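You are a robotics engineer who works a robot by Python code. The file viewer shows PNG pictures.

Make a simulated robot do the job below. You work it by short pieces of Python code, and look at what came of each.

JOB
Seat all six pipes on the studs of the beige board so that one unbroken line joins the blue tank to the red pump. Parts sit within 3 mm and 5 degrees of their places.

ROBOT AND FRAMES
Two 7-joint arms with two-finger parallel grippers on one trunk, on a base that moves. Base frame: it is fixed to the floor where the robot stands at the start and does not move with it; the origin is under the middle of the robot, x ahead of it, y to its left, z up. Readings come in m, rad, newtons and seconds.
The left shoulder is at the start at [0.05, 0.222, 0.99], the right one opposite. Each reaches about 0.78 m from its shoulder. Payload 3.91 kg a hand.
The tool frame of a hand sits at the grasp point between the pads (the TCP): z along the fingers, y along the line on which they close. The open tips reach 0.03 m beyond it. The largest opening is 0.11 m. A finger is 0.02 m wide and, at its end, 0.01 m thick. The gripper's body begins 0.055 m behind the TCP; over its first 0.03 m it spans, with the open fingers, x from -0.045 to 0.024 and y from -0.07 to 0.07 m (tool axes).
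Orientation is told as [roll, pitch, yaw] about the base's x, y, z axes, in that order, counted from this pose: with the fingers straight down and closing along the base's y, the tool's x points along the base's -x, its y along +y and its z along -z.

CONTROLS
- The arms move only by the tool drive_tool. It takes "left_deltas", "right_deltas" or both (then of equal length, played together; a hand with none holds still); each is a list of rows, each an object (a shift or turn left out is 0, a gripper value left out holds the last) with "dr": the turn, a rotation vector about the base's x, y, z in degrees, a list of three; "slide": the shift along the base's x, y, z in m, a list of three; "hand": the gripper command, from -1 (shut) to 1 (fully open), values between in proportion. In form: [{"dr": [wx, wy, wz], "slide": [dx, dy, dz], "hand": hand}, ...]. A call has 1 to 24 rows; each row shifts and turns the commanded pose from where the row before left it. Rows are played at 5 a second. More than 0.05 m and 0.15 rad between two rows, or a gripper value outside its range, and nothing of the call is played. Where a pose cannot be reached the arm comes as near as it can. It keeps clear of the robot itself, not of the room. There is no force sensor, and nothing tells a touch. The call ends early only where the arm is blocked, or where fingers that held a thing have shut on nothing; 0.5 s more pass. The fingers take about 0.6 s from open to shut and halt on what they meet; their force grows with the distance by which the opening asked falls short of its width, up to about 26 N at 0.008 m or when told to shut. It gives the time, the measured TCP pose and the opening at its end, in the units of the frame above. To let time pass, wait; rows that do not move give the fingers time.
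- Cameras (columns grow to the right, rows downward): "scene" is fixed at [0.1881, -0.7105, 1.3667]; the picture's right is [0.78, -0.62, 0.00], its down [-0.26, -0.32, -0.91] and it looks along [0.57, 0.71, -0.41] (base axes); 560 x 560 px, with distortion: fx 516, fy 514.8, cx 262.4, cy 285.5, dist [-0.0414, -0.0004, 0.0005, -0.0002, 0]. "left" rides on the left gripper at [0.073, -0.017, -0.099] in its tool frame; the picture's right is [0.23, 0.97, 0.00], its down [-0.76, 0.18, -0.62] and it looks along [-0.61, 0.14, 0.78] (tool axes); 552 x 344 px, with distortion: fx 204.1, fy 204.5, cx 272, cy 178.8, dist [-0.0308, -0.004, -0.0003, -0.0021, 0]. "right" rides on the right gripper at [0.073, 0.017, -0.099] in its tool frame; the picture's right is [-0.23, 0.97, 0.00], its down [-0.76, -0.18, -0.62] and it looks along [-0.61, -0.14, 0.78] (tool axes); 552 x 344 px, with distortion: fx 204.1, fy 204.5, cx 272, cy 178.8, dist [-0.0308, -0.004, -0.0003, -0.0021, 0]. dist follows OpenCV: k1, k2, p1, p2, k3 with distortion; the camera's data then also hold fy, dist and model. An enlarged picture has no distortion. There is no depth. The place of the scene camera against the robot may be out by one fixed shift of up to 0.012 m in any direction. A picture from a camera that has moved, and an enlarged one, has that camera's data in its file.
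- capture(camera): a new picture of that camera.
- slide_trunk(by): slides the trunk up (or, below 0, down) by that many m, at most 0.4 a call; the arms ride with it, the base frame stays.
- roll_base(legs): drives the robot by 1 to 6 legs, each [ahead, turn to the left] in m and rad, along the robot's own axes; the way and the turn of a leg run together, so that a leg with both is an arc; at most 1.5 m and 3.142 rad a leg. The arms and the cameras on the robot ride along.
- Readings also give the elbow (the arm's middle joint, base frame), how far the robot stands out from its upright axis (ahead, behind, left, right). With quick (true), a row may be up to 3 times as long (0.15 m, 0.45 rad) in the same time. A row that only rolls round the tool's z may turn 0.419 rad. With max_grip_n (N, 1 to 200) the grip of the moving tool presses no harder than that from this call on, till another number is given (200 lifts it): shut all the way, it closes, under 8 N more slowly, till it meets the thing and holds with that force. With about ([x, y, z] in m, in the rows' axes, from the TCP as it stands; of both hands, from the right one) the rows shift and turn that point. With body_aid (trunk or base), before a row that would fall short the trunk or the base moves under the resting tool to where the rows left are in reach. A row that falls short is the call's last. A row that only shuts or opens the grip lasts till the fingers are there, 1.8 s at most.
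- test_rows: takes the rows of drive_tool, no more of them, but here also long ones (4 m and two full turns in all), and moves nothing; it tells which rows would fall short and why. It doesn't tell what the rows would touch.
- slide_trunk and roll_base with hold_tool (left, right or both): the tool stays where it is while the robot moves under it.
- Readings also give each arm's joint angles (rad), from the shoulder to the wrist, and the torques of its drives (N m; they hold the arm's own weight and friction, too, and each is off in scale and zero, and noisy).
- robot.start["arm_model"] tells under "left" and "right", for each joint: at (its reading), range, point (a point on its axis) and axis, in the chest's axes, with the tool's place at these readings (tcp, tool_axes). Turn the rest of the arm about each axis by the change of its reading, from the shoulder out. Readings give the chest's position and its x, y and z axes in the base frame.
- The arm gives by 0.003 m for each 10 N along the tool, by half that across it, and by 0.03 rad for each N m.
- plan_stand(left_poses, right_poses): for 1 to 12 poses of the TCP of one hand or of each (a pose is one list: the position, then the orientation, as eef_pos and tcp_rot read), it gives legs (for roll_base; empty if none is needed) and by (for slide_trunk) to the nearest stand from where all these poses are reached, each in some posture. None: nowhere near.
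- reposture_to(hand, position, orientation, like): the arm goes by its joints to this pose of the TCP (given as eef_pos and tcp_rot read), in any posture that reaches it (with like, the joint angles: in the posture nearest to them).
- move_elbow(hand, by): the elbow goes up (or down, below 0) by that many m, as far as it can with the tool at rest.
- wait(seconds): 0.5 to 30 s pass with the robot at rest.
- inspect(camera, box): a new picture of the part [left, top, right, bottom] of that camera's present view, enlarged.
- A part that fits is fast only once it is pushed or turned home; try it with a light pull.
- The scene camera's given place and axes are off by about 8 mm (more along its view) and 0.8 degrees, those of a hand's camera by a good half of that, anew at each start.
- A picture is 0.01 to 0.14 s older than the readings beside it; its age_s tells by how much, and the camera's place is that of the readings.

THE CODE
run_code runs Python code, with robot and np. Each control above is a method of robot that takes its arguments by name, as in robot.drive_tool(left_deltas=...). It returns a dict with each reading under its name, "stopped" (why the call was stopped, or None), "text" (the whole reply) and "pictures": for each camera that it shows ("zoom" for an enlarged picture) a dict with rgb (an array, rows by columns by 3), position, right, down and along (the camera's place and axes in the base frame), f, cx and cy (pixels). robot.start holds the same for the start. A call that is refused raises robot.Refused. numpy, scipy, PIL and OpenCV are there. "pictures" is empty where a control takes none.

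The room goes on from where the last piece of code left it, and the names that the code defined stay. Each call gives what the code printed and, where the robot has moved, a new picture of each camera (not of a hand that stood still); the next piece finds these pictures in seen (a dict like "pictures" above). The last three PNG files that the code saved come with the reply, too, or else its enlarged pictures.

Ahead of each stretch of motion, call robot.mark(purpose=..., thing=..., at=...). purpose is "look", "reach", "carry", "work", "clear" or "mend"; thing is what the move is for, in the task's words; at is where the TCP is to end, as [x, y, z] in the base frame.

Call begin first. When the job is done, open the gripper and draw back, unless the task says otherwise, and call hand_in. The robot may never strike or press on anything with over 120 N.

Request:
begin()

```text
The code runs in /workdir/runs/start0.
t: 0.0
left_eef_pos: [0.4634, 0.1076, 1.0895]
left_tcp_rot: [0.0, 0.0, 0.001]
left_grip_width: 0.1099
left_joint angles: [2.157, 0.325, -1.524, 1.114, -1.143, 2.011, -2.241]
left_joint torques: [13.24, -1.05, 5.11, -1.04, -0.04, -0.06, 0.01]
left_elbow: [0.2873, 0.2985, 1.1499]
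right_eef_pos: [0.3648, -0.2474, 1.1435]
right_tcp_rot: [0.001, -0.001, 0.002]
right_grip_width: 0.11
right_joint angles: [-0.243, 2.555, 0.747, 1.443, 2.52, -1.864, 0.539]
right_joint torques: [8.33, 3.79, 3.14, -4.11, 0.01, -0.02, 0.03]
right_elbow: [0.1247, -0.3766, 1.2363]
trunk travel left (down, up): [-0.232, 0.251]
robot x, y, heading: [-0.0009, -0.0018, 0.002]
stands out: [0.512, 0.293, 0.363, 0.45]
chest position: [-0.0, -0.0009, 0.9898]
chest axes: [[1.0, 0.0, 0.0], [0.0, 1.0, 0.0], [0.0, 0.0, 1.0]]
at 0 s; pictures: scene, right, left
```

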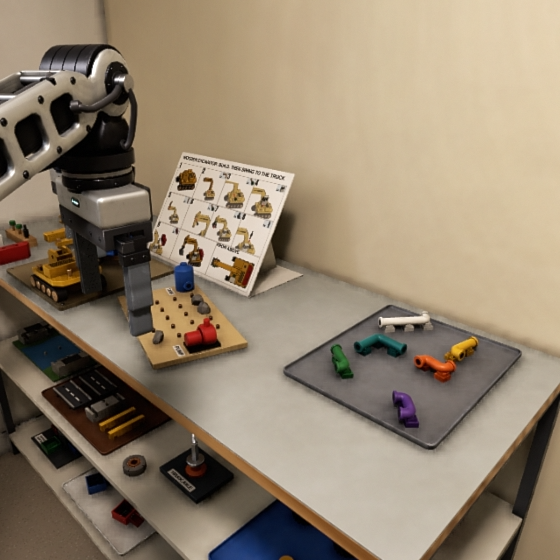

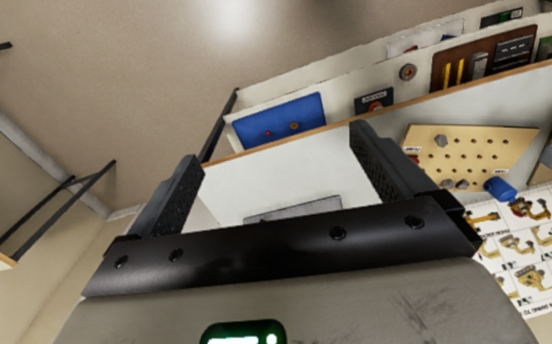

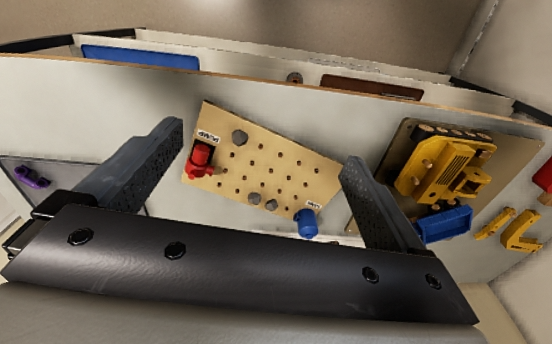

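```python
import json
from PIL import Image
s=robot.start
print(s.keys())
for k,p in s['pictures'].items():
    print(k,{a:(b if a!='rgb' else b.shape) for a,b in p.items()})
print(s['arm_model'])
r=robot.inspect(camera='scene',box=[110,240,270,400]); print(r['text']); zb=r['pictures']['zoom']; Image.fromarray(zb['rgb']).save('a.png')
r=robot.inspect(camera='scene',box=[310,270,490,450]); zt=r['pictures']['zoom']; Image.fromarray(zt['rgb']).save('b.png')
r=robot.inspect(camera='left',box=[170,85,360,245]); zl=r['pictures']['zoom']; Image.fromarray(zl['rgb']).save('c.png')
for p in (zb,zt,zl): print({a:(b if a!='rgb' else b.shape) for a,b in p.items()})
```

```text
dict_keys(['stopped', 'text', 't', 'left_eef_pos', 'left_tcp_rot', 'left_grip_width', 'left_joint angles', 'left_joint torques', 'left_elbow', 'right_eef_pos', 'right_tcp_rot', 'right_grip_width', 'right_joint angles', 'right_joint torques', 'right_elbow', 'trunk travel left (down, up)', 'robot x, y, heading', 'stands out', 'chest position', 'chest axes', 'pictures', 'arm_model'])
scene {'position': array([ 0.1881, -0.7105,  1.3667]), 'right': array([ 0.7827, -0.6224,  0.    ]), 'down': array([-0.2582, -0.3247, -0.9099]), 'along': array([ 0.5663,  0.7122, -0.4148]), 'f': 516.0, 'cx': 262.4, 'cy': 285.5, 'fy': 514.8, 'dist': array([-0.0414, -0.0004,  0.0005, -0.0002,  0.    ]), 'model': 'radial', 'age_s': 0.021, 'rgb': (560, 560, 3)}
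right {'position': array([ 0.2905, -0.2286,  1.2432]), 'right': array([2.298e-01, 9.732e-01, 3.000e-04]), 'down': array([ 0.7612, -0.1799,  0.623 ]), 'along': array([ 0.6064, -0.143 , -0.7822]), 'f': 204.1, 'cx': 272.0, 'cy': 178.8, 'fy': 204.5, 'dist': array([-0.0308, -0.004 , -0.0003, -0.0021,  0.    ]), 'model': 'radial', 'age_s': 0.034, 'rgb': (344, 552, 3)}
left {'position': array([0.3903, 0.0918, 1.1873]), 'right': array([-2.280e-01,  9.737e-01,  1.000e-04]), 'down': array([0.7614, 0.1782, 0.6234]), 'along': array([ 0.6069,  0.1422, -0.7819]), 'f': 204.1, 'cx': 272.0, 'cy': 178.8, 'fy': 204.5, 'dist': array([-0.0308, -0.004 , -0.0003, -0.0021,  0.    ]), 'model': 'radial', 'age_s': 0.043, 'rgb': (344, 552, 3)}
{'left': {'at': [2.1574, 0.32481, -1.52297, 1.11422, -1.14302, 2.00992, -2.24135], 'range': [[-1.15192, 2.96706], [-0.40143, 2.56563], [-2.56563, 2.56563], [0.03491, 2.51327], [-2.86234, 2.86234], [-2.00713, 2.00713], [-3.00197, 3.00197]], 'point': [[0.05, 0.1578, 0.0], [0.05, 0.2222, 0.0], [0.1205, 0.2507, 0.0468], [0.2897, 0.2983, 0.1604], [0.3536, 0.247, 0.2071], [0.4637, 0.1082, 0.2904], [0.4638, 0.1082, 0.2354]], 'axis': [[0.0, -1.0, 0.0], [-0.5535, 0.0, 0.8329], [-0.7893, -0.3191, -0.5245], [0.5656, -0.0453, -0.8235], [-0.5625, 0.709, -0.4254], [0.7833, 0.6216, 0.0], [-0.0002, 0.0001, 1.0]], 'slides': [False, False, False, False, False, False, False], 'tcp': [0.4638, 0.1081, 0.1004], 'tool_axes': [[-1.0, -0.0003, -0.0002], [-0.0003, 1.0, -0.0001], [0.0002, -0.0001, -1.0]]}, 'right': {'at': [-0.24312, 2.55534, 0.7477, 1.44356, 2.51973, -1.86419, 0.54], 'range': [[-1.15192, 2.96706], [-0.40143, 2.56563], [-2.56563, 2.56563], [0.03491, 2.51327], [-2.86234, 2.86234], [-2.00713, 2.00713], [-3.00197, 3.00197]], 'point': [[0.05, -0.1578, 0.0], [0.05, -0.2222,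 0.0], [0.0679, -0.2716, 0.0722], [0.1257, -0.3755, 0.2444], [0.2034, -0.3426, 0.2867], [0.3642, -0.2463, 0.3434], [0.3642, -0.2463, 0.2884]], 'axis': [[0.0, -1.0, 0.0], [-0.9706, 0.0, 0.2408], [0.2006, -0.5532, 0.8085], [-0.5623, 0.6108, 0.5574], [0.8212, 0.4917, 0.2897], [0.5137, -0.858, 0.0002], [0.0005, 0.0, -1.0]], 'slides': [False, False, False, False, False, False, False], 'tcp': [0.3643, -0.2463, 0.1534], 'tool_axes': [[-1.0, 0.0006, -0.0005], [0.0006, 1.0, 0.0], [0.0005, 0.0, -1.0]]}}
3.47 times; it has an f, cx and cy of its own
{'position': array([ 0.1881, -0.7105,  1.3667]), 'right': array([ 0.7827, -0.6224,  0.    ]), 'down': array([-0.2582, -0.3247, -0.9099]), 'along': array([ 0.5663,  0.7122, -0.4148]), 'f': 1792.6, 'cx': 532.7, 'cy': 159.1, 'age_s': 0.021, 'rgb': (560, 560, 3)}
{'position': array([ 0.1881, -0.7105,  1.3667]), 'right': array([ 0.7827, -0.6224,  0.    ]), 'down': array([-0.2582, -0.3247, -0.9099]), 'along': array([ 0.5663,  0.7122, -0.4148]), 'f': 1579.6, 'cx': -145.8, 'cy': 48.5, 'age_s': 0.021, 'rgb': (560, 560, 3)}
{'position': array([0.3903, 0.0918, 1.1873]), 'right': array([-2.280e-01,  9.737e-01,  1.000e-04]), 'down': array([0.7614, 0.1782, 0.6234]), 'along': array([ 0.6069,  0.1422, -0.7819]), 'f': 437.2, 'cx': 290.4, 'cy': 203.2, 'age_s': 0.043, 'rgb': (347, 552, 3)}
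at 0 s; pictures: a.png, b.png, c.png
```

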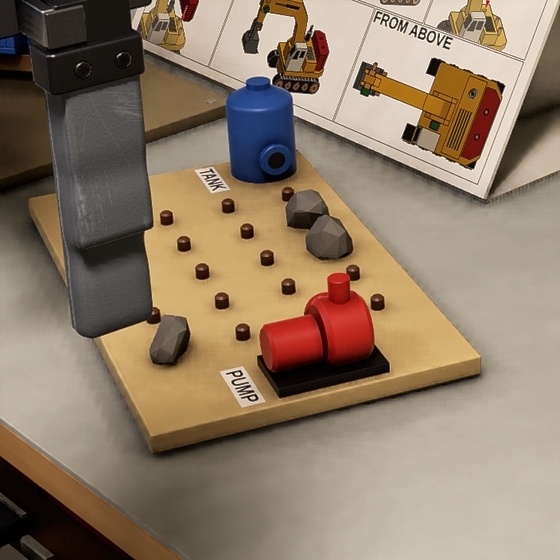

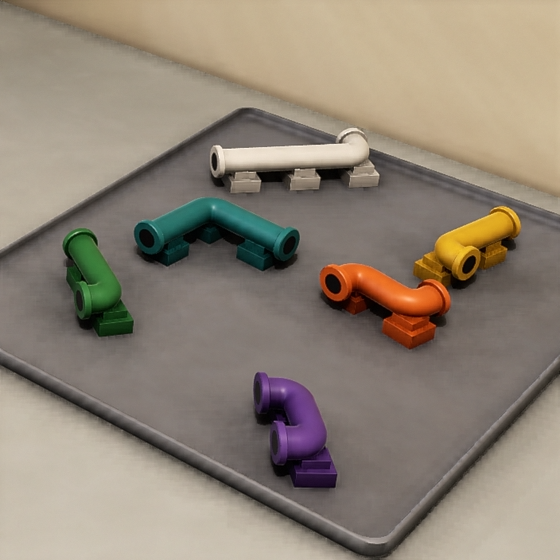

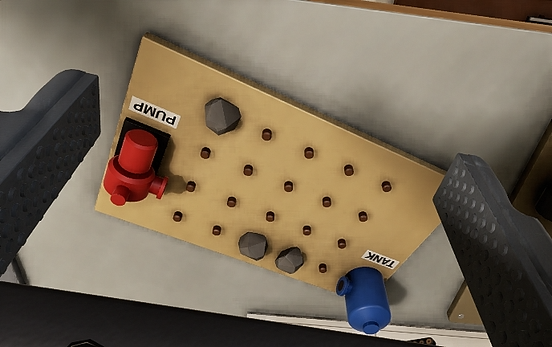

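```python
def Z(cam,box,name=None,scale=1):
    r=robot.inspect(camera=cam,box=[int(b) for b in box]); p=r['pictures']['zoom']
    if name:
        im=Image.fromarray(p['rgb'])
        if scale!=1: im=im.resize((int(im.width*scale),int(im.height*scale)),Image.LANCZOS)
        im.save(name)
    return p
z1=Z('scene',[320,295,420,395],'a.png',2)
z2=Z('scene',[390,295,490,395],'b.png',2)
z3=Z('scene',[360,350,460,450],'c.png',2)
for p in (z1,z2,z3): print(p['f'],p['cx'],p['cy'])
```

```text
2865.6 -320.2 -52.8
2833.4 -702.6 -50.4
2838.3 -538.3 -356.3
at 0 s; pictures: a.png, b.png, c.png
```

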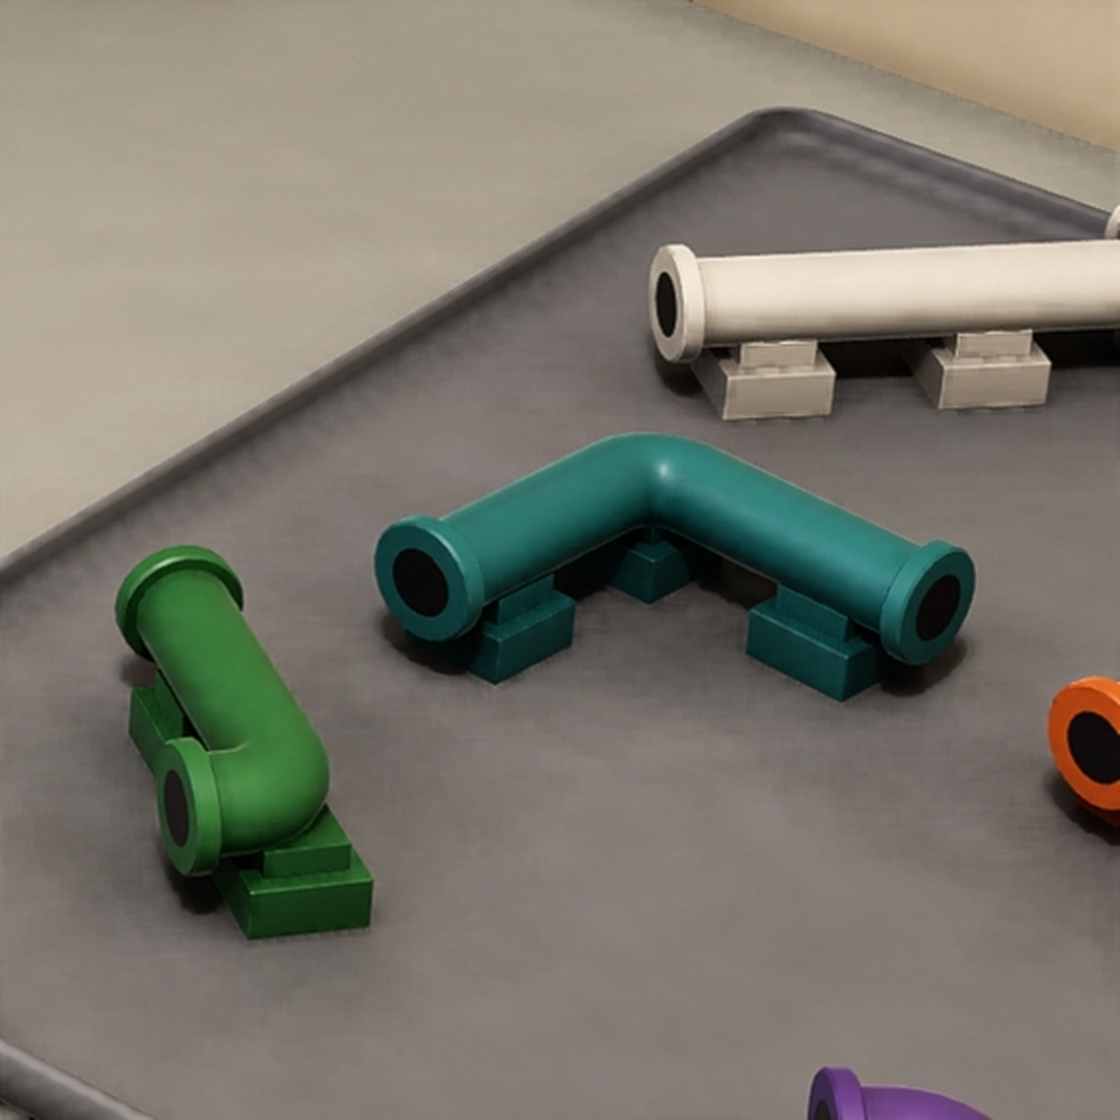

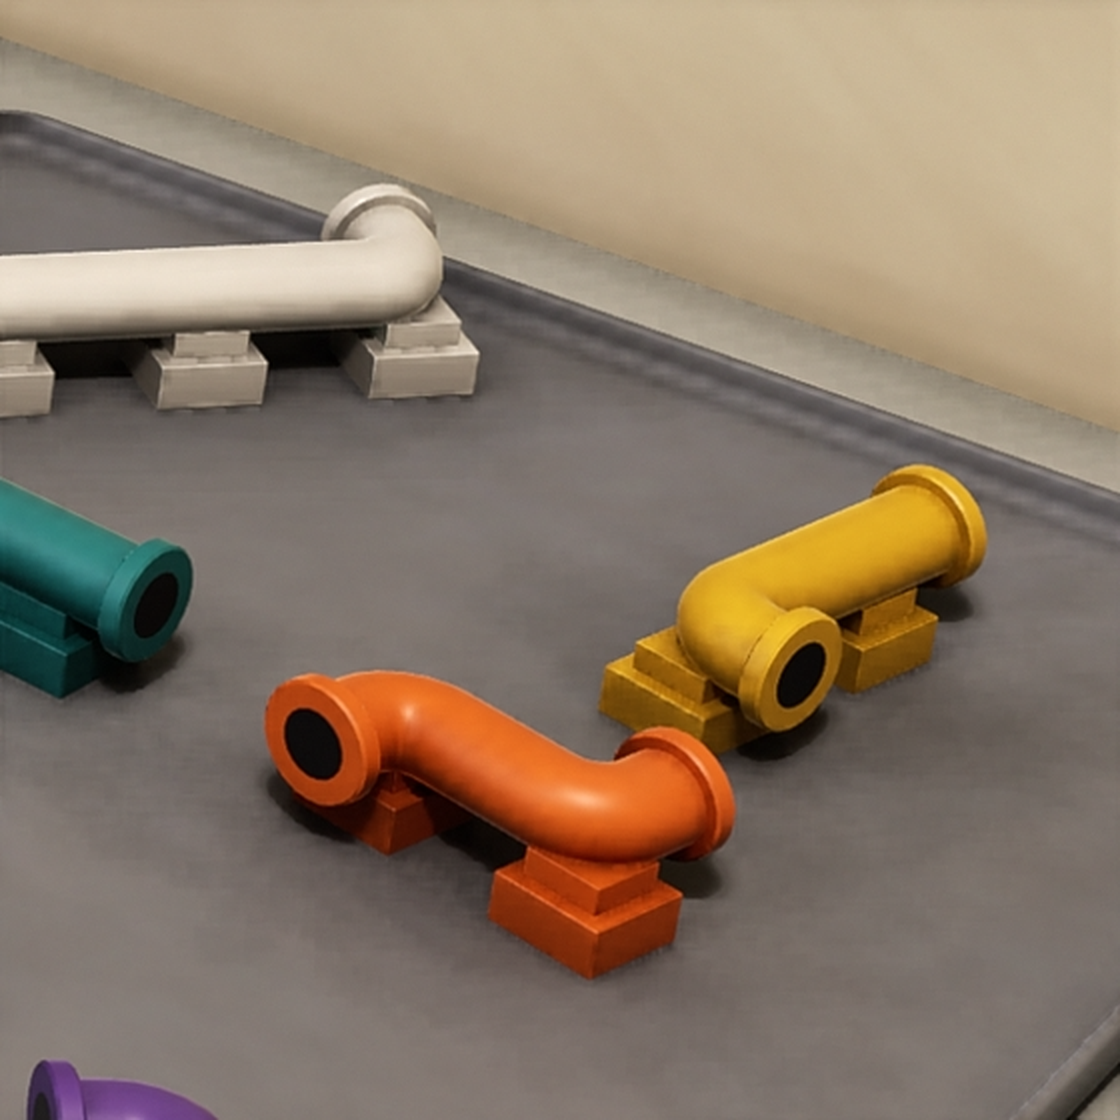

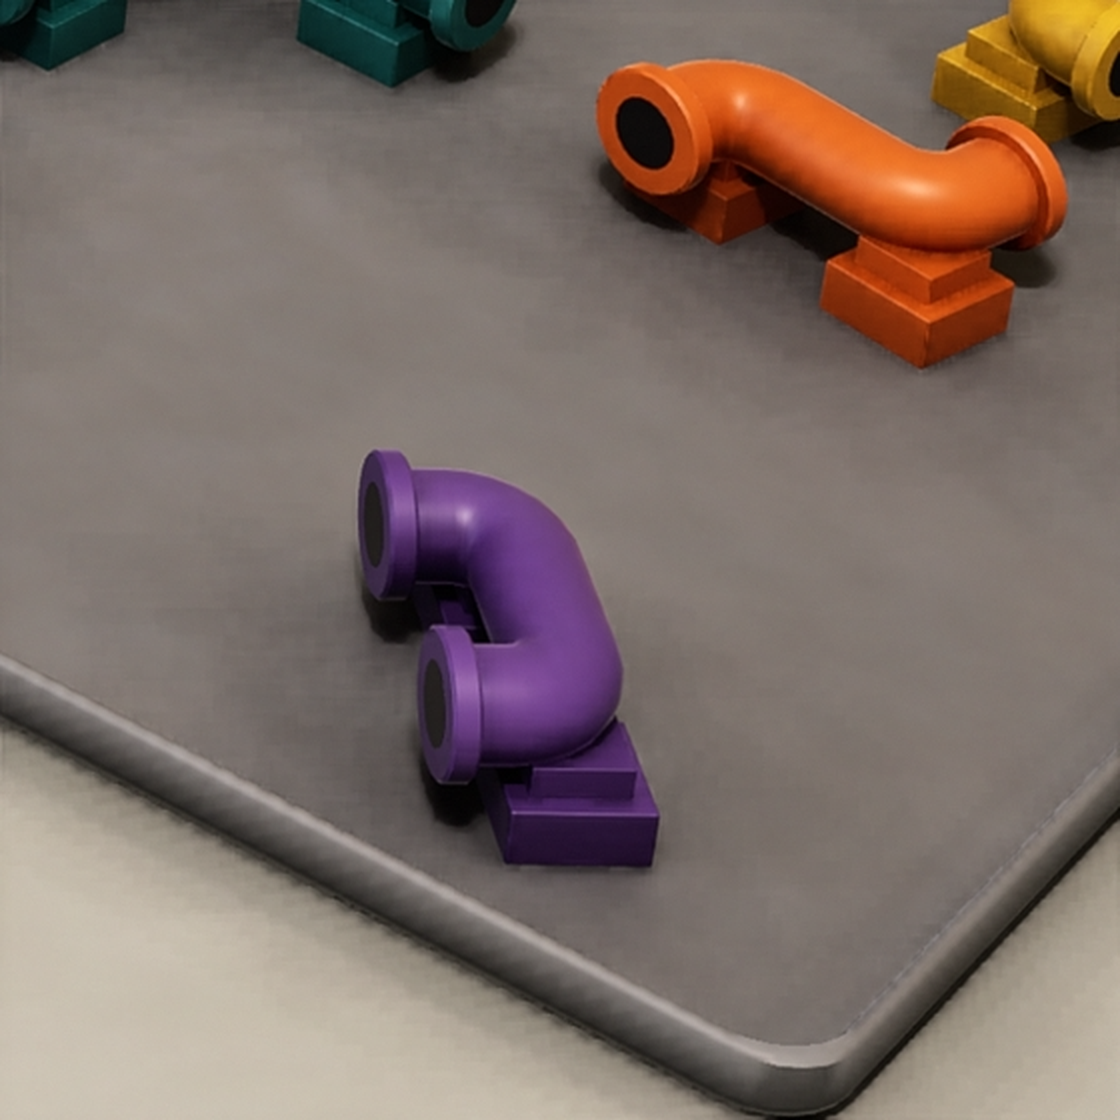

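```python
b1=Z('scene',[140,255,250,365],'a.png',2)
b2=Z('left',[175,95,345,245],'b.png',2.5)
b3=Z('right',[395,115,550,205],'c.png',2.5)
for p in (b1,b2,b3): print(p['f'],p['cx'],p['cy'],p['rgb'].shape)
```

```text
2614.7 622.3 155.1 (560, 560, 3)
468.2 303.3 193.7 (347, 552, 3)
601.8 -368.6 234.9 (347, 552, 3)
at 0 s; pictures: a.png, b.png, c.png
```

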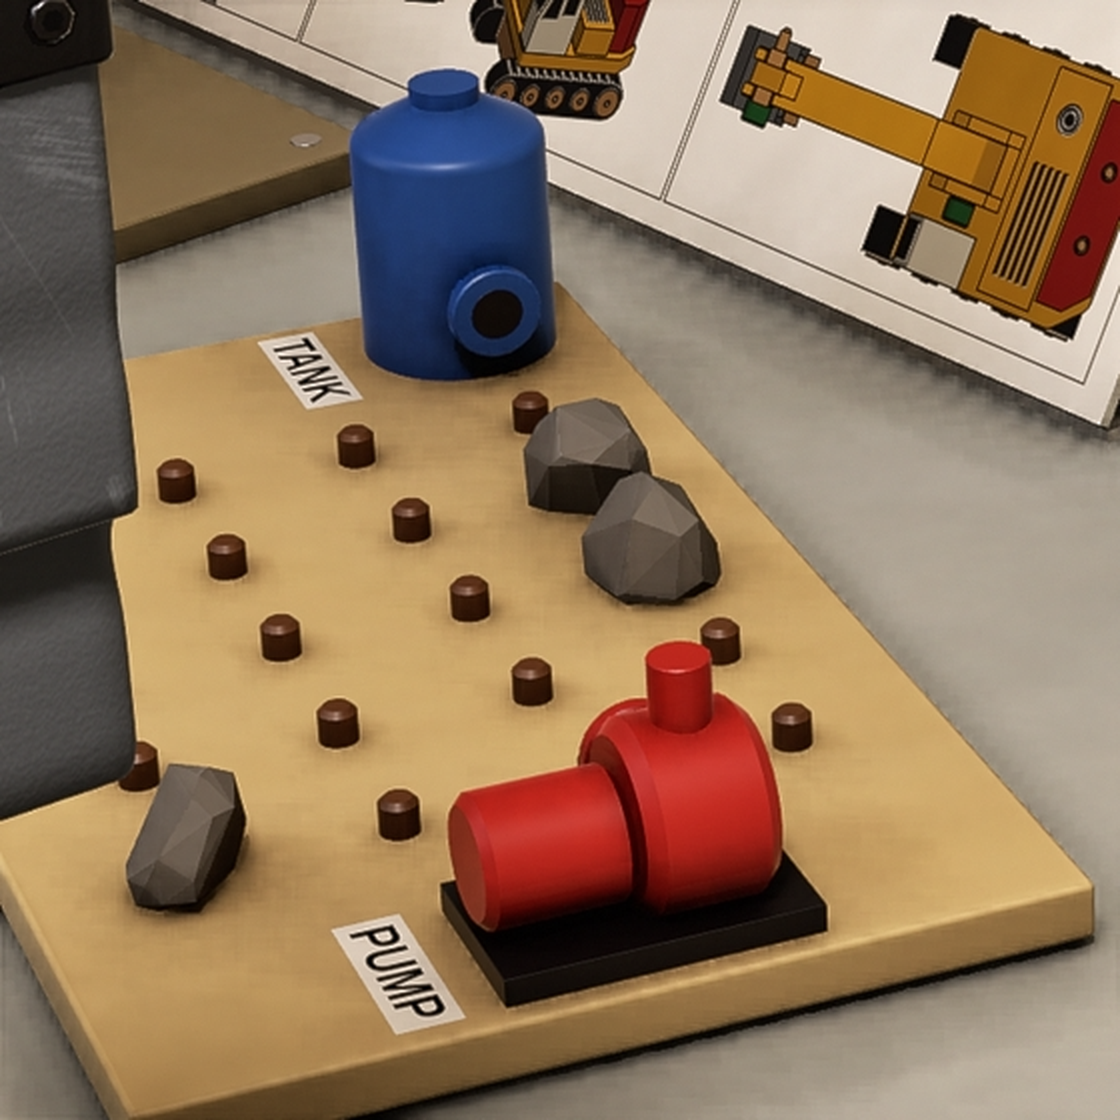

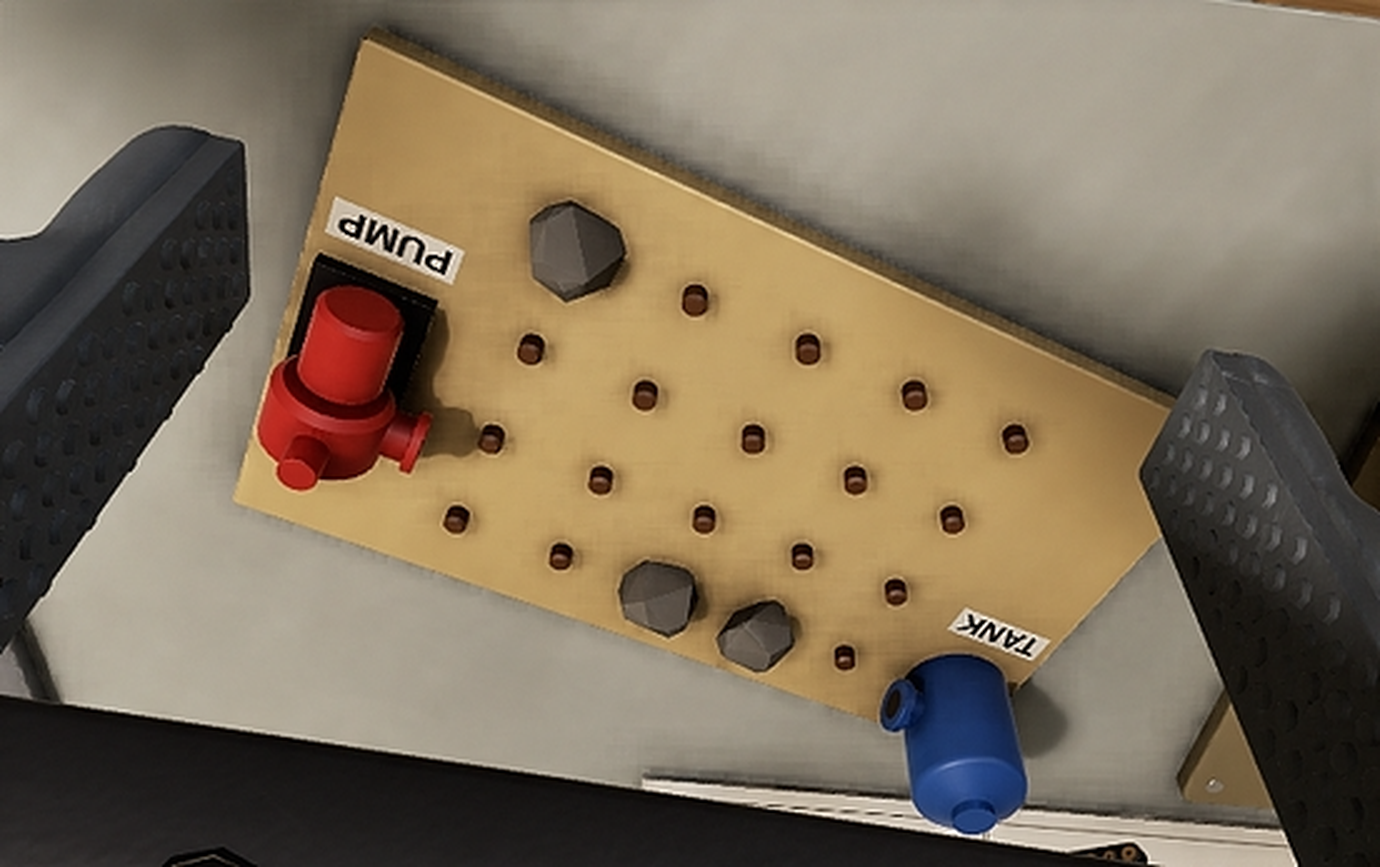

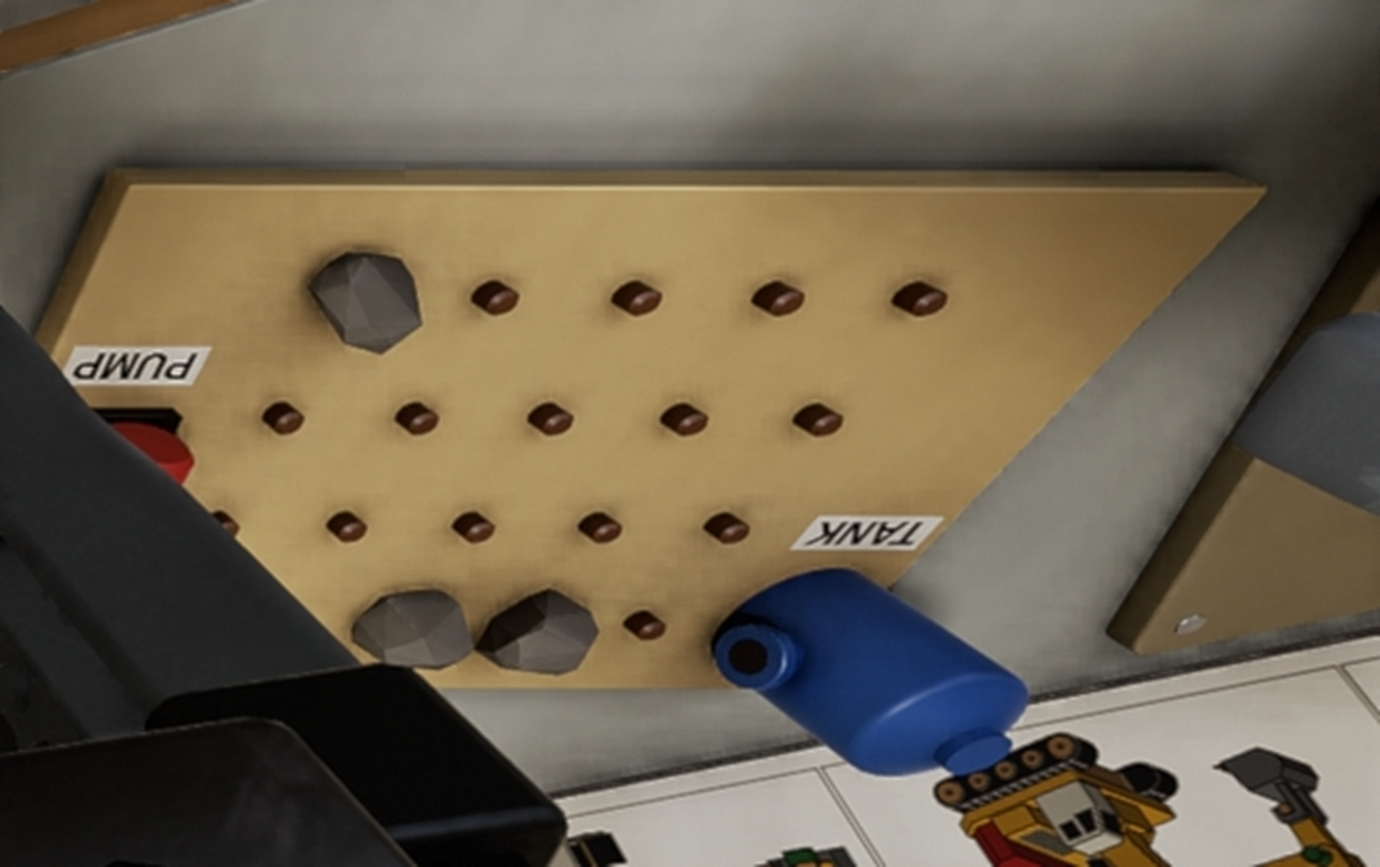

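```python
from scipy.optimize import least_squares
from scipy.spatial.transform import Rotation as Rot
def ray(p,u,v,sc=1):
    u=(u+0.5)/sc-0.5; v=(v+0.5)/sc-0.5
    d=p['right']*(u-p['cx'])/p['f']+p['down']*(v-p['cy'])/p.get('fy',p['f'])+p['along']
    return np.array(p['position']),d/np.linalg.norm(d)
def tri(rs):
    A=sum(np.eye(3)-np.outer(d,d) for o,d in rs); b=sum((np.eye(3)-np.outer(d,d))@o for o,d in rs)
    x=np.linalg.solve(A,b); return x,[np.linalg.norm(np.cross(x-o,d)) for o,d in rs]
def onz(r,z): o,d=r; return o+d*(z-o[2])/d[2]
# stud blob centres
SS={(0,3):(531,412),(0,2):(356,446),(0,1):(176,481),(1,2):(411,520),(1,1):(227,557),(2,2):(470,598),(2,1):(281,637),(3,3):(720,641),(3,2):(532,681),(3,1):(338,723),(4,3):(792,727),(4,1):(399,814)}
SL={(3,0):(695,299),(2,0):(808,348),(1,0):(915,394),(0,0):(1015,438),(4,1):(531,348),(3,1):(645,394),(2,1):(753,438),(1,1):(855,479),(0,1):(952,518),(4,2):(491,438),(3,2):(601,479),(2,2):(704,518),(1,2):(802,556),(0,2):(896,591),(4,3):(456,518),(3,3):(561,556),(0,3):(845,657)}
SR={(3,0):(495,297),(2,0):(637,298),(1,0):(778,298),(0,0):(920,299),(4,1):(282,417),(3,1):(416,418),(2,1):(550,419),(1,1):(684,419),(0,1):(818,420),(3,2):(347,526),(2,2):(473,526),(1,2):(600,527),(0,2):(726,527),(0,3):(644,625)}
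for k in sorted(SL):
    o=[k]
    if k in SR: x,e=tri([ray(b2,*SL[k],2.5),ray(b3,*SR[k],2.5)]); o+=['LR',x.round(4),np.round(e[0],4)]
    if k in SS: x,e=tri([ray(b2,*SL[k],2.5),ray(b1,*SS[k],2)]); o+=['LS',x.round(4),np.round(e[0],4)]
    print(*o)
P={'white':['SSL','RSS'],'teal':['SLS','SRS'],'green':['SR','LS'],'yellow':['SL','RS'],'orange':['RL'],'purple':['LL','RR']}
free={(c,r) for c in range(5) for r in range(4)}-{(1,3),(2,3),(4,0)}
sols=[]
def rec(cell,d,used,left,path):
    if not left:
        if cell==(5,2) and d==(1,0): sols.append(path)
        return
    for n in left:
        for sq in P[n]:
            c=cell;dd=d;u=set(used);cs=[];ok=True
            for ch in sq:
                if c not in free or c in u: ok=False;break
                u.add(c);cs.append(c)
                if ch=='L': dd=(-dd[1],dd[0])
                if ch=='R': dd=(dd[1],-dd[0])
                c=(c[0]+dd[0],c[1]+dd[1])
            if ok: rec(c,dd,u,[m for m in left if m!=n],path+[(n,sq,cs)])
rec((0,3),(1,0),set(),list(P),[])
for so in sols: print(so)
```

```text
(0, 0) LR [0.6065 0.234  0.8575] 0.0009
(0, 1) LR [0.6458 0.2245 0.8578] 0.0007 LS [0.6356 0.2201 0.8683] 0.001
(0, 2) LR [0.6857 0.2157 0.8574] 0.0001 LS [0.6745 0.2114 0.8682] 0.001
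(0, 3) LR [0.7252 0.2063 0.8578] 0.0002 LS [0.7134 0.2025 0.8682] 0.001
(1, 0) LR [0.5965 0.1941 0.858 ] 0.0009
(1, 1) LR [0.6356 0.1844 0.8586] 0.0006 LS [0.6269 0.1817 0.868 ] 0.0008
(1, 2) LR [0.675  0.1751 0.8589] 0.0001 LS [0.6656 0.1727 0.8682] 0.0009
(2, 0) LR [0.5863 0.1539 0.8593] 0.0009
(2, 1) LR [0.6258 0.1446 0.8592] 0.0006 LS [0.6182 0.1433 0.8679] 0.0006
(2, 2) LR [0.6647 0.1353 0.8594] 0.0002 LS [0.6568 0.1342 0.8679] 0.0005
(3, 0) LR [0.5764 0.1142 0.8599] 0.0008
(3, 1) LR [0.6157 0.1049 0.8599] 0.0005 LS [0.6092 0.1047 0.8677] 0.0003
(3, 2) LR [0.6547 0.0959 0.8602] 0.0003 LS [0.648  0.0958 0.8677] 0.0003
(3, 3) LS [0.6868 0.0868 0.8677] 0.0004
(4, 1) LR [0.6058 0.0656 0.8603] 0.0004 LS [0.6004 0.0663 0.8675] 0.0001
(4, 2)
(4, 3) LS [0.6778 0.048  0.8675] 0.0
[('orange', 'RL', [(0, 3), (0, 2)]), ('green', 'SR', [(1, 2), (2, 2)]), ('yellow', 'RS', [(2, 1), (1, 1)]), ('purple', 'LL', [(0, 1), (0, 0)]), ('white', 'SSL', [(1, 0), (2, 0), (3, 0)]), ('teal', 'SRS', [(3, 1), (3, 2), (4, 2)])]
at 0 s; pictures: none, as the robot has not moved
```

```python
import cv2
def rayd(p,u,v):
    K=np.array([[p['f'],0,p['cx']],[0,p.get('fy',p['f']),p['cy']],[0,0,1]])
    xy=cv2.undistortPoints(np.array([[[u,v]]],float),K,np.array(p.get('dist',np.zeros(5)),float))[0,0]
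    d=p['right']*xy[0]+p['down']*xy[1]+p['along']; return np.array(p['position']),d/np.linalg.norm(d)
sc0=s['pictures']['scene']; l0=s['pictures']['left']; r0=s['pictures']['right']
print('table edge')
for uv in [(0,280),(150,395),(360,556)]: print(onz(rayd(sc0,*uv),0.852).round(3))
for uv in [(10,57),(250,78),(500,118)]: print(onz(rayd(l0,*uv),0.85).round(3))
print('tray')
for uv in [(283,371),(389,304),(523,352),(431,449)]: print(onz(rayd(sc0,*uv),0.857).round(3))
zt_=0.855
for n,p,pts in [('white',z1,[(725,419),(830,415),(941,408),(1046,404)]),('white',z2,[(158,408),(262,404),(369,398),(472,393)]),('green',z1,[(250,938),(370,926)]),('teal',z1,[(496,684),(571,644),(748,654),(841,700)]),('orange',z2,[(490,919),(593,978),(675,939),(389,853)]),('yellow',z2,[(599,710),(856,693),(931,658)]),('purple',z3,[(505,863),(652,866)])]:
    print(n,[onz(ray(p,*q,2),zt_).round(4).tolist() for q in pts])
z=Z('scene',[0,250,330,560],'a.png',2)
```

```text
table edge
[0.4   0.606 0.852]
[ 0.476 -0.052  0.852]
[ 0.52  -0.47   0.852]
[ 0.512 -0.289  0.85 ]
[0.469 0.076 0.85 ]
[0.423 0.522 0.85 ]
tray
[ 0.688 -0.14   0.857]
[ 1.042 -0.087  0.857]
[ 1.079 -0.375  0.857]
[ 0.723 -0.42   0.857]
white [[0.9372, -0.1615, 0.855], [0.9531, -0.1723, 0.855], [0.9708, -0.1831, 0.855], [0.9868, -0.194, 0.855]]
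white [[0.9704, -0.1833, 0.855], [0.9865, -0.1942, 0.855], [1.0036, -0.205, 0.855], [1.0199, -0.2156, 0.855]]
green [[0.7531, -0.2199, 0.855], [0.7699, -0.2292, 0.855]]
teal [[0.8379, -0.195, 0.855], [0.8572, -0.1945, 0.855], [0.8779, -0.2149, 0.855], [0.8786, -0.2336, 0.855]]
orange [[0.8794, -0.3162, 0.855], [0.8783, -0.3354, 0.855], [0.8973, -0.3373, 0.855], [0.8825, -0.2955, 0.855]]
yellow [[0.9451, -0.292, 0.855], [0.9831, -0.3156, 0.855], [1.0029, -0.3174, 0.855]]
purple [[0.7346, -0.3664, 0.855], [0.7496, -0.3791, 0.855]]
at 0 s; pictures: a.png
```

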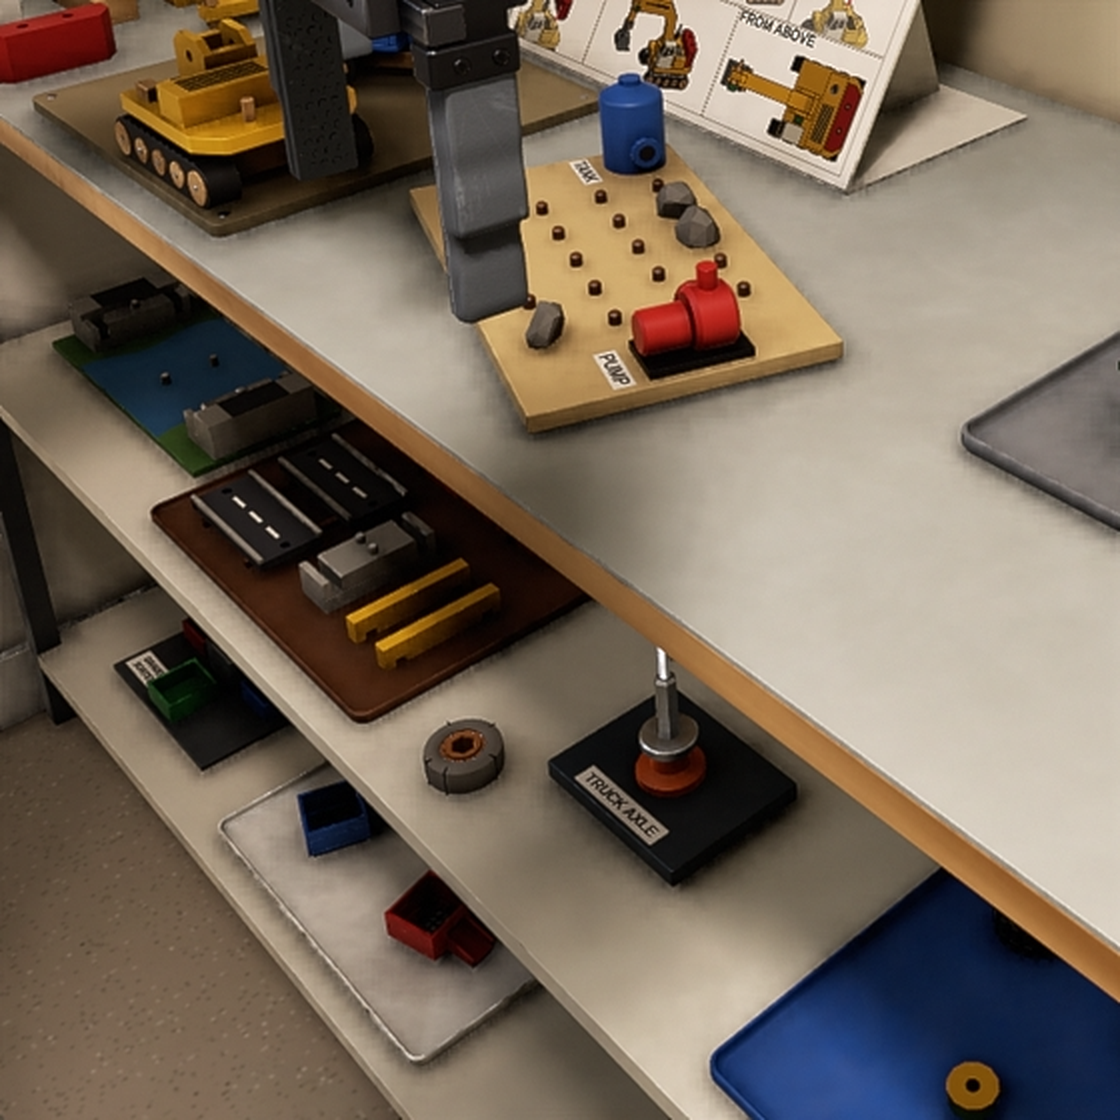

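```python
D=np.deg2rad
zz=0.895
picks={'orange':[0.890,-0.307,zz,0,0,D(-4)],'green':[0.777,-0.196,zz,0,0,D(61)],'yellow':[0.98,-0.305,zz,0,0,D(-5)],'purple':[0.761,-0.35,zz,0,0,D(-40)],'white':[0.984,-0.18,zz,0,0,D(-33)],'teal':[0.86,-0.185,zz,0,0,D(1)]}
places={'orange':[0.694,0.207,zz,0,0,D(77)],'green':[0.66,0.155,zz,0,0,D(77)],'yellow':[0.622,0.165,zz,0,0,D(77)],'purple':[0.616,0.224,zz,0,0,D(77)],'white':[0.579,0.152,zz,0,0,D(-103)],'teal':[0.625,0.10,zz,0,0,D(-13)]}
for nm,ps in [('all',list(picks.values())+list(places.values())),('picks',list(picks.values())),('white',[picks['white']]),('orange',[picks['orange']]),('green',[picks['green']])]:
    for h in ('right_poses','left_poses'):
        try:
            r=robot.plan_stand(**{h:ps}); print(nm,h,r['text'] if r else r)
        except robot.Refused as e: print(nm,h,'refused',e)
```

```text
all right_poses legs: None
by: None
all left_poses legs: None
by: None
picks right_poses legs: None
by: None
picks left_poses legs: [[0.0, -0.833], [1.115, 0.0], [0.0, 0.833]]
by: 0.0
white right_poses legs: None
by: None
white left_poses legs: [[0.0, -0.833], [1.115, 0.0], [0.0, 0.833]]
by: 0.0
orange right_poses legs: [[0.0, -1.107], [0.5031, 0.0], [0.0, 2.677]]
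by: 0.0
orange left_poses legs: [[0.0, -1.107], [0.5031, 0.0], [0.0, 0.059]]
by: 0.0
green right_poses legs: [[0.15, 0.0], [0.0, 0.524]]
by: 0.1
green left_poses legs: [[0.0, -0.464], [0.1677, 0.0], [0.0, -0.583]]
by: 0.0
at 0 s; pictures: scene
```

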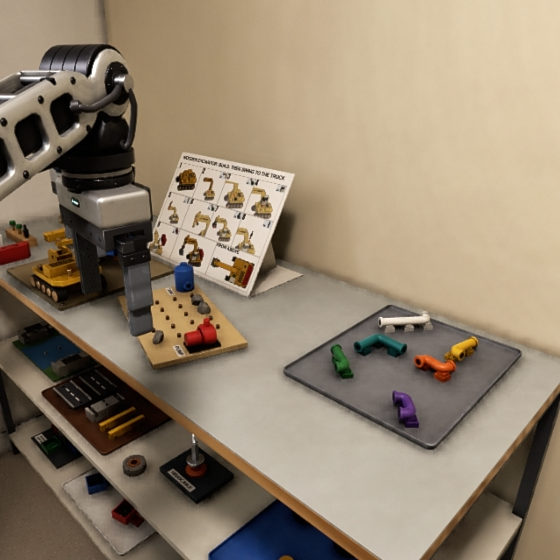

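```python
import time
AM=s['arm_model']
def fk(h,q,full=False):
    m=AM[h]; R=np.eye(3); t=np.zeros(3); pts=[]; axs=[]
    for i in range(7):
        p=np.array(m['point'][i]); a=np.array(m['axis'][i]); a=a/np.linalg.norm(a)
        pts.append(R@p+t); axs.append(R@a)
        Ri=Rot.from_rotvec(a*(q[i]-m['at'][i])).as_matrix()
        t=R@(p-Ri@p)+t; R=R@Ri
    P_=R@np.array(m['tcp'])+t; Rt=R@np.array(m['tool_axes']).T
    return (P_,Rt,np.array(pts),np.array(axs)) if full else (P_,Rt)
for q4 in (0.035,0.2,0.3,0.4,0.6,0.8,1.0):
    P_,Rt,pts,axs=fk('right',[0,0,0,q4,0,0,0],True); print(q4,np.linalg.norm(pts[5]-pts[1]).round(4))
print(fk('right',[0]*7,True))
def standok(x,y,hd):
    c,sn=np.cos(hd),np.sin(hd); o={}
    for h,sg in (('left_poses',1),('right_poses',-1)):
        L=[]
        for a in (0,45,90,120):
            lx=0.05+0.45*np.cos(D(a)); ly=sg*(0.222+0.45*np.sin(D(a)))
            L.append([x+c*lx-sn*ly,y+sn*lx+c*ly,0.95,0,0,(hd+sg*D(a)+np.pi)%(2*np.pi)-np.pi])
        o[h]=L
    r=robot.plan_stand(**o); lg=r['legs']
    if lg is None: return None
    px=py=ph=0
    for a,t in lg: px+=a*np.cos(ph);py+=a*np.sin(ph);ph+=t
    return round(px,3),round(py,3),round(np.rad2deg(ph)),r['by']
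t0=time.time()
for a in [(0,-0.225,90),(0.075,-0.225,90),(0.15,-0.225,90),(0.225,-0.225,90),(0.225,-0.3,90),(0.225,-0.375,90)]:
    print(a,standok(a[0],a[1],D(a[2])),round(time.time()-t0,1))
```

```text
0.035 0.5863
0.2 0.5867
0.3 0.5851
0.4 0.5819
0.6 0.5713
0.8 0.555
1.0 0.5332
(array([ 0.04982993, -0.22224488, -0.77565069]), array([[-1.00000028e+00,  1.45277174e-04, -1.82763666e-04],
       [ 1.45303290e-04,  1.00000016e+00, -1.42486894e-04],
       [ 1.82742995e-04, -1.42813454e-04, -1.00000010e+00]]), array([[ 0.05      , -0.1578    ,  0.        ],
       [ 0.05      , -0.2222    ,  0.        ],
       [ 0.04998227, -0.22220228, -0.08929507],
       [ 0.06995329, -0.22223844, -0.29759785],
       [ 0.04990393, -0.22222628, -0.38983132],
       [ 0.04985575, -0.22223195, -0.58565067],
       [ 0.04982211, -0.22222566, -0.64065066]]), array([[ 0.00000000e+00, -1.00000000e+00,  0.00000000e+00],
       [-9.99999998e-01,  0.00000000e+00,  6.39425082e-05],
       [-4.83824447e-05, -3.30034435e-05, -9.99999998e-01],
       [-4.86188733e-05, -9.99999997e-01,  6.70475738e-05],
       [-1.01790983e-04, -1.15422211e-04, -9.99999988e-01],
       [-6.89747477e-05, -9.99999994e-01,  8.56509613e-05],
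       [-1.82763644e-04, -1.42486876e-04, -9.99999973e-01]]))
(0, -0.225, 90) (np.float64(-0.0), np.float64(-0.225), 90, 0.1) 0.3
(0.075, -0.225, 90) (np.float64(0.075), np.float64(-0.225), 90, 0.1) 0.6
(0.15, -0.225, 90) (np.float64(0.15), np.float64(-0.225), 90, 0.1) 0.9
(0.225, -0.225, 90) (np.float64(0.15), np.float64(-0.15), 90, 0.1) 1.2
(0.225, -0.3, 90) (np.float64(0.15), np.float64(-0.225), 90, 0.1) 1.6
(0.225, -0.375, 90) (np.float64(0.15), np.float64(-0.3), 90, 0.1) 1.9
at 0 s; pictures: scene
```

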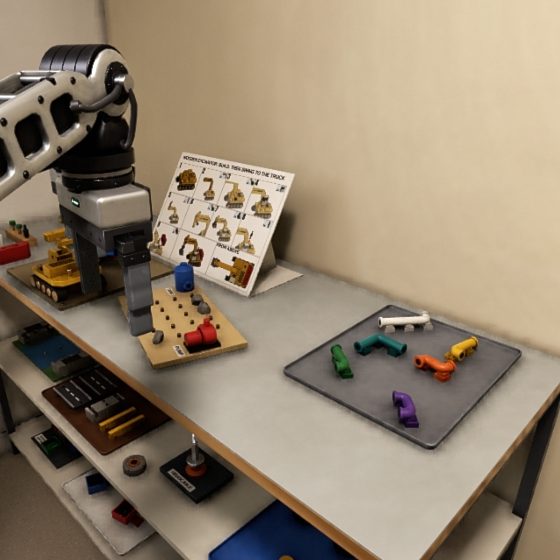

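```python
for x,y in [(0.15,-0.225),(0.15,0.0),(0.15,0.15),(0.15,0.225),(0.225,-0.45)]:
    out=[]
    for hd in (-60,-30,0,30,60,90,120,150):
        r=standok(x,y,D(hd)); out.append((hd, 'ok' if r and abs(r[0]-x)+abs(r[1]-y)<0.01 and r[2]==hd else (r and (float(r[0]),float(r[1]),r[2]))))
    print(x,y,out)
```

```text
0.15 -0.225 [(-60, 'ok'), (-30, 'ok'), (0, 'ok'), (30, 'ok'), (60, 'ok'), (90, 'ok'), (120, None), (150, None)]
0.15 0.0 [(-60, 'ok'), (-30, 'ok'), (0, 'ok'), (30, 'ok'), (60, 'ok'), (90, 'ok'), (120, None), (150, None)]
0.15 0.15 [(-60, 'ok'), (-30, 'ok'), (0, 'ok'), (30, 'ok'), (60, 'ok'), (90, 'ok'), (120, None), (150, None)]
0.15 0.225 [(-60, 'ok'), (-30, 'ok'), (0, 'ok'), (30, 'ok'), (60, 'ok'), (90, 'ok'), (120, None), (150, None)]
0.225 -0.45 [(-60, 'ok'), (-30, 'ok'), (0, 'ok'), (30, 'ok'), (60, 'ok'), (90, 'ok'), (120, None), (150, None)]
at 0 s; pictures: scene
```

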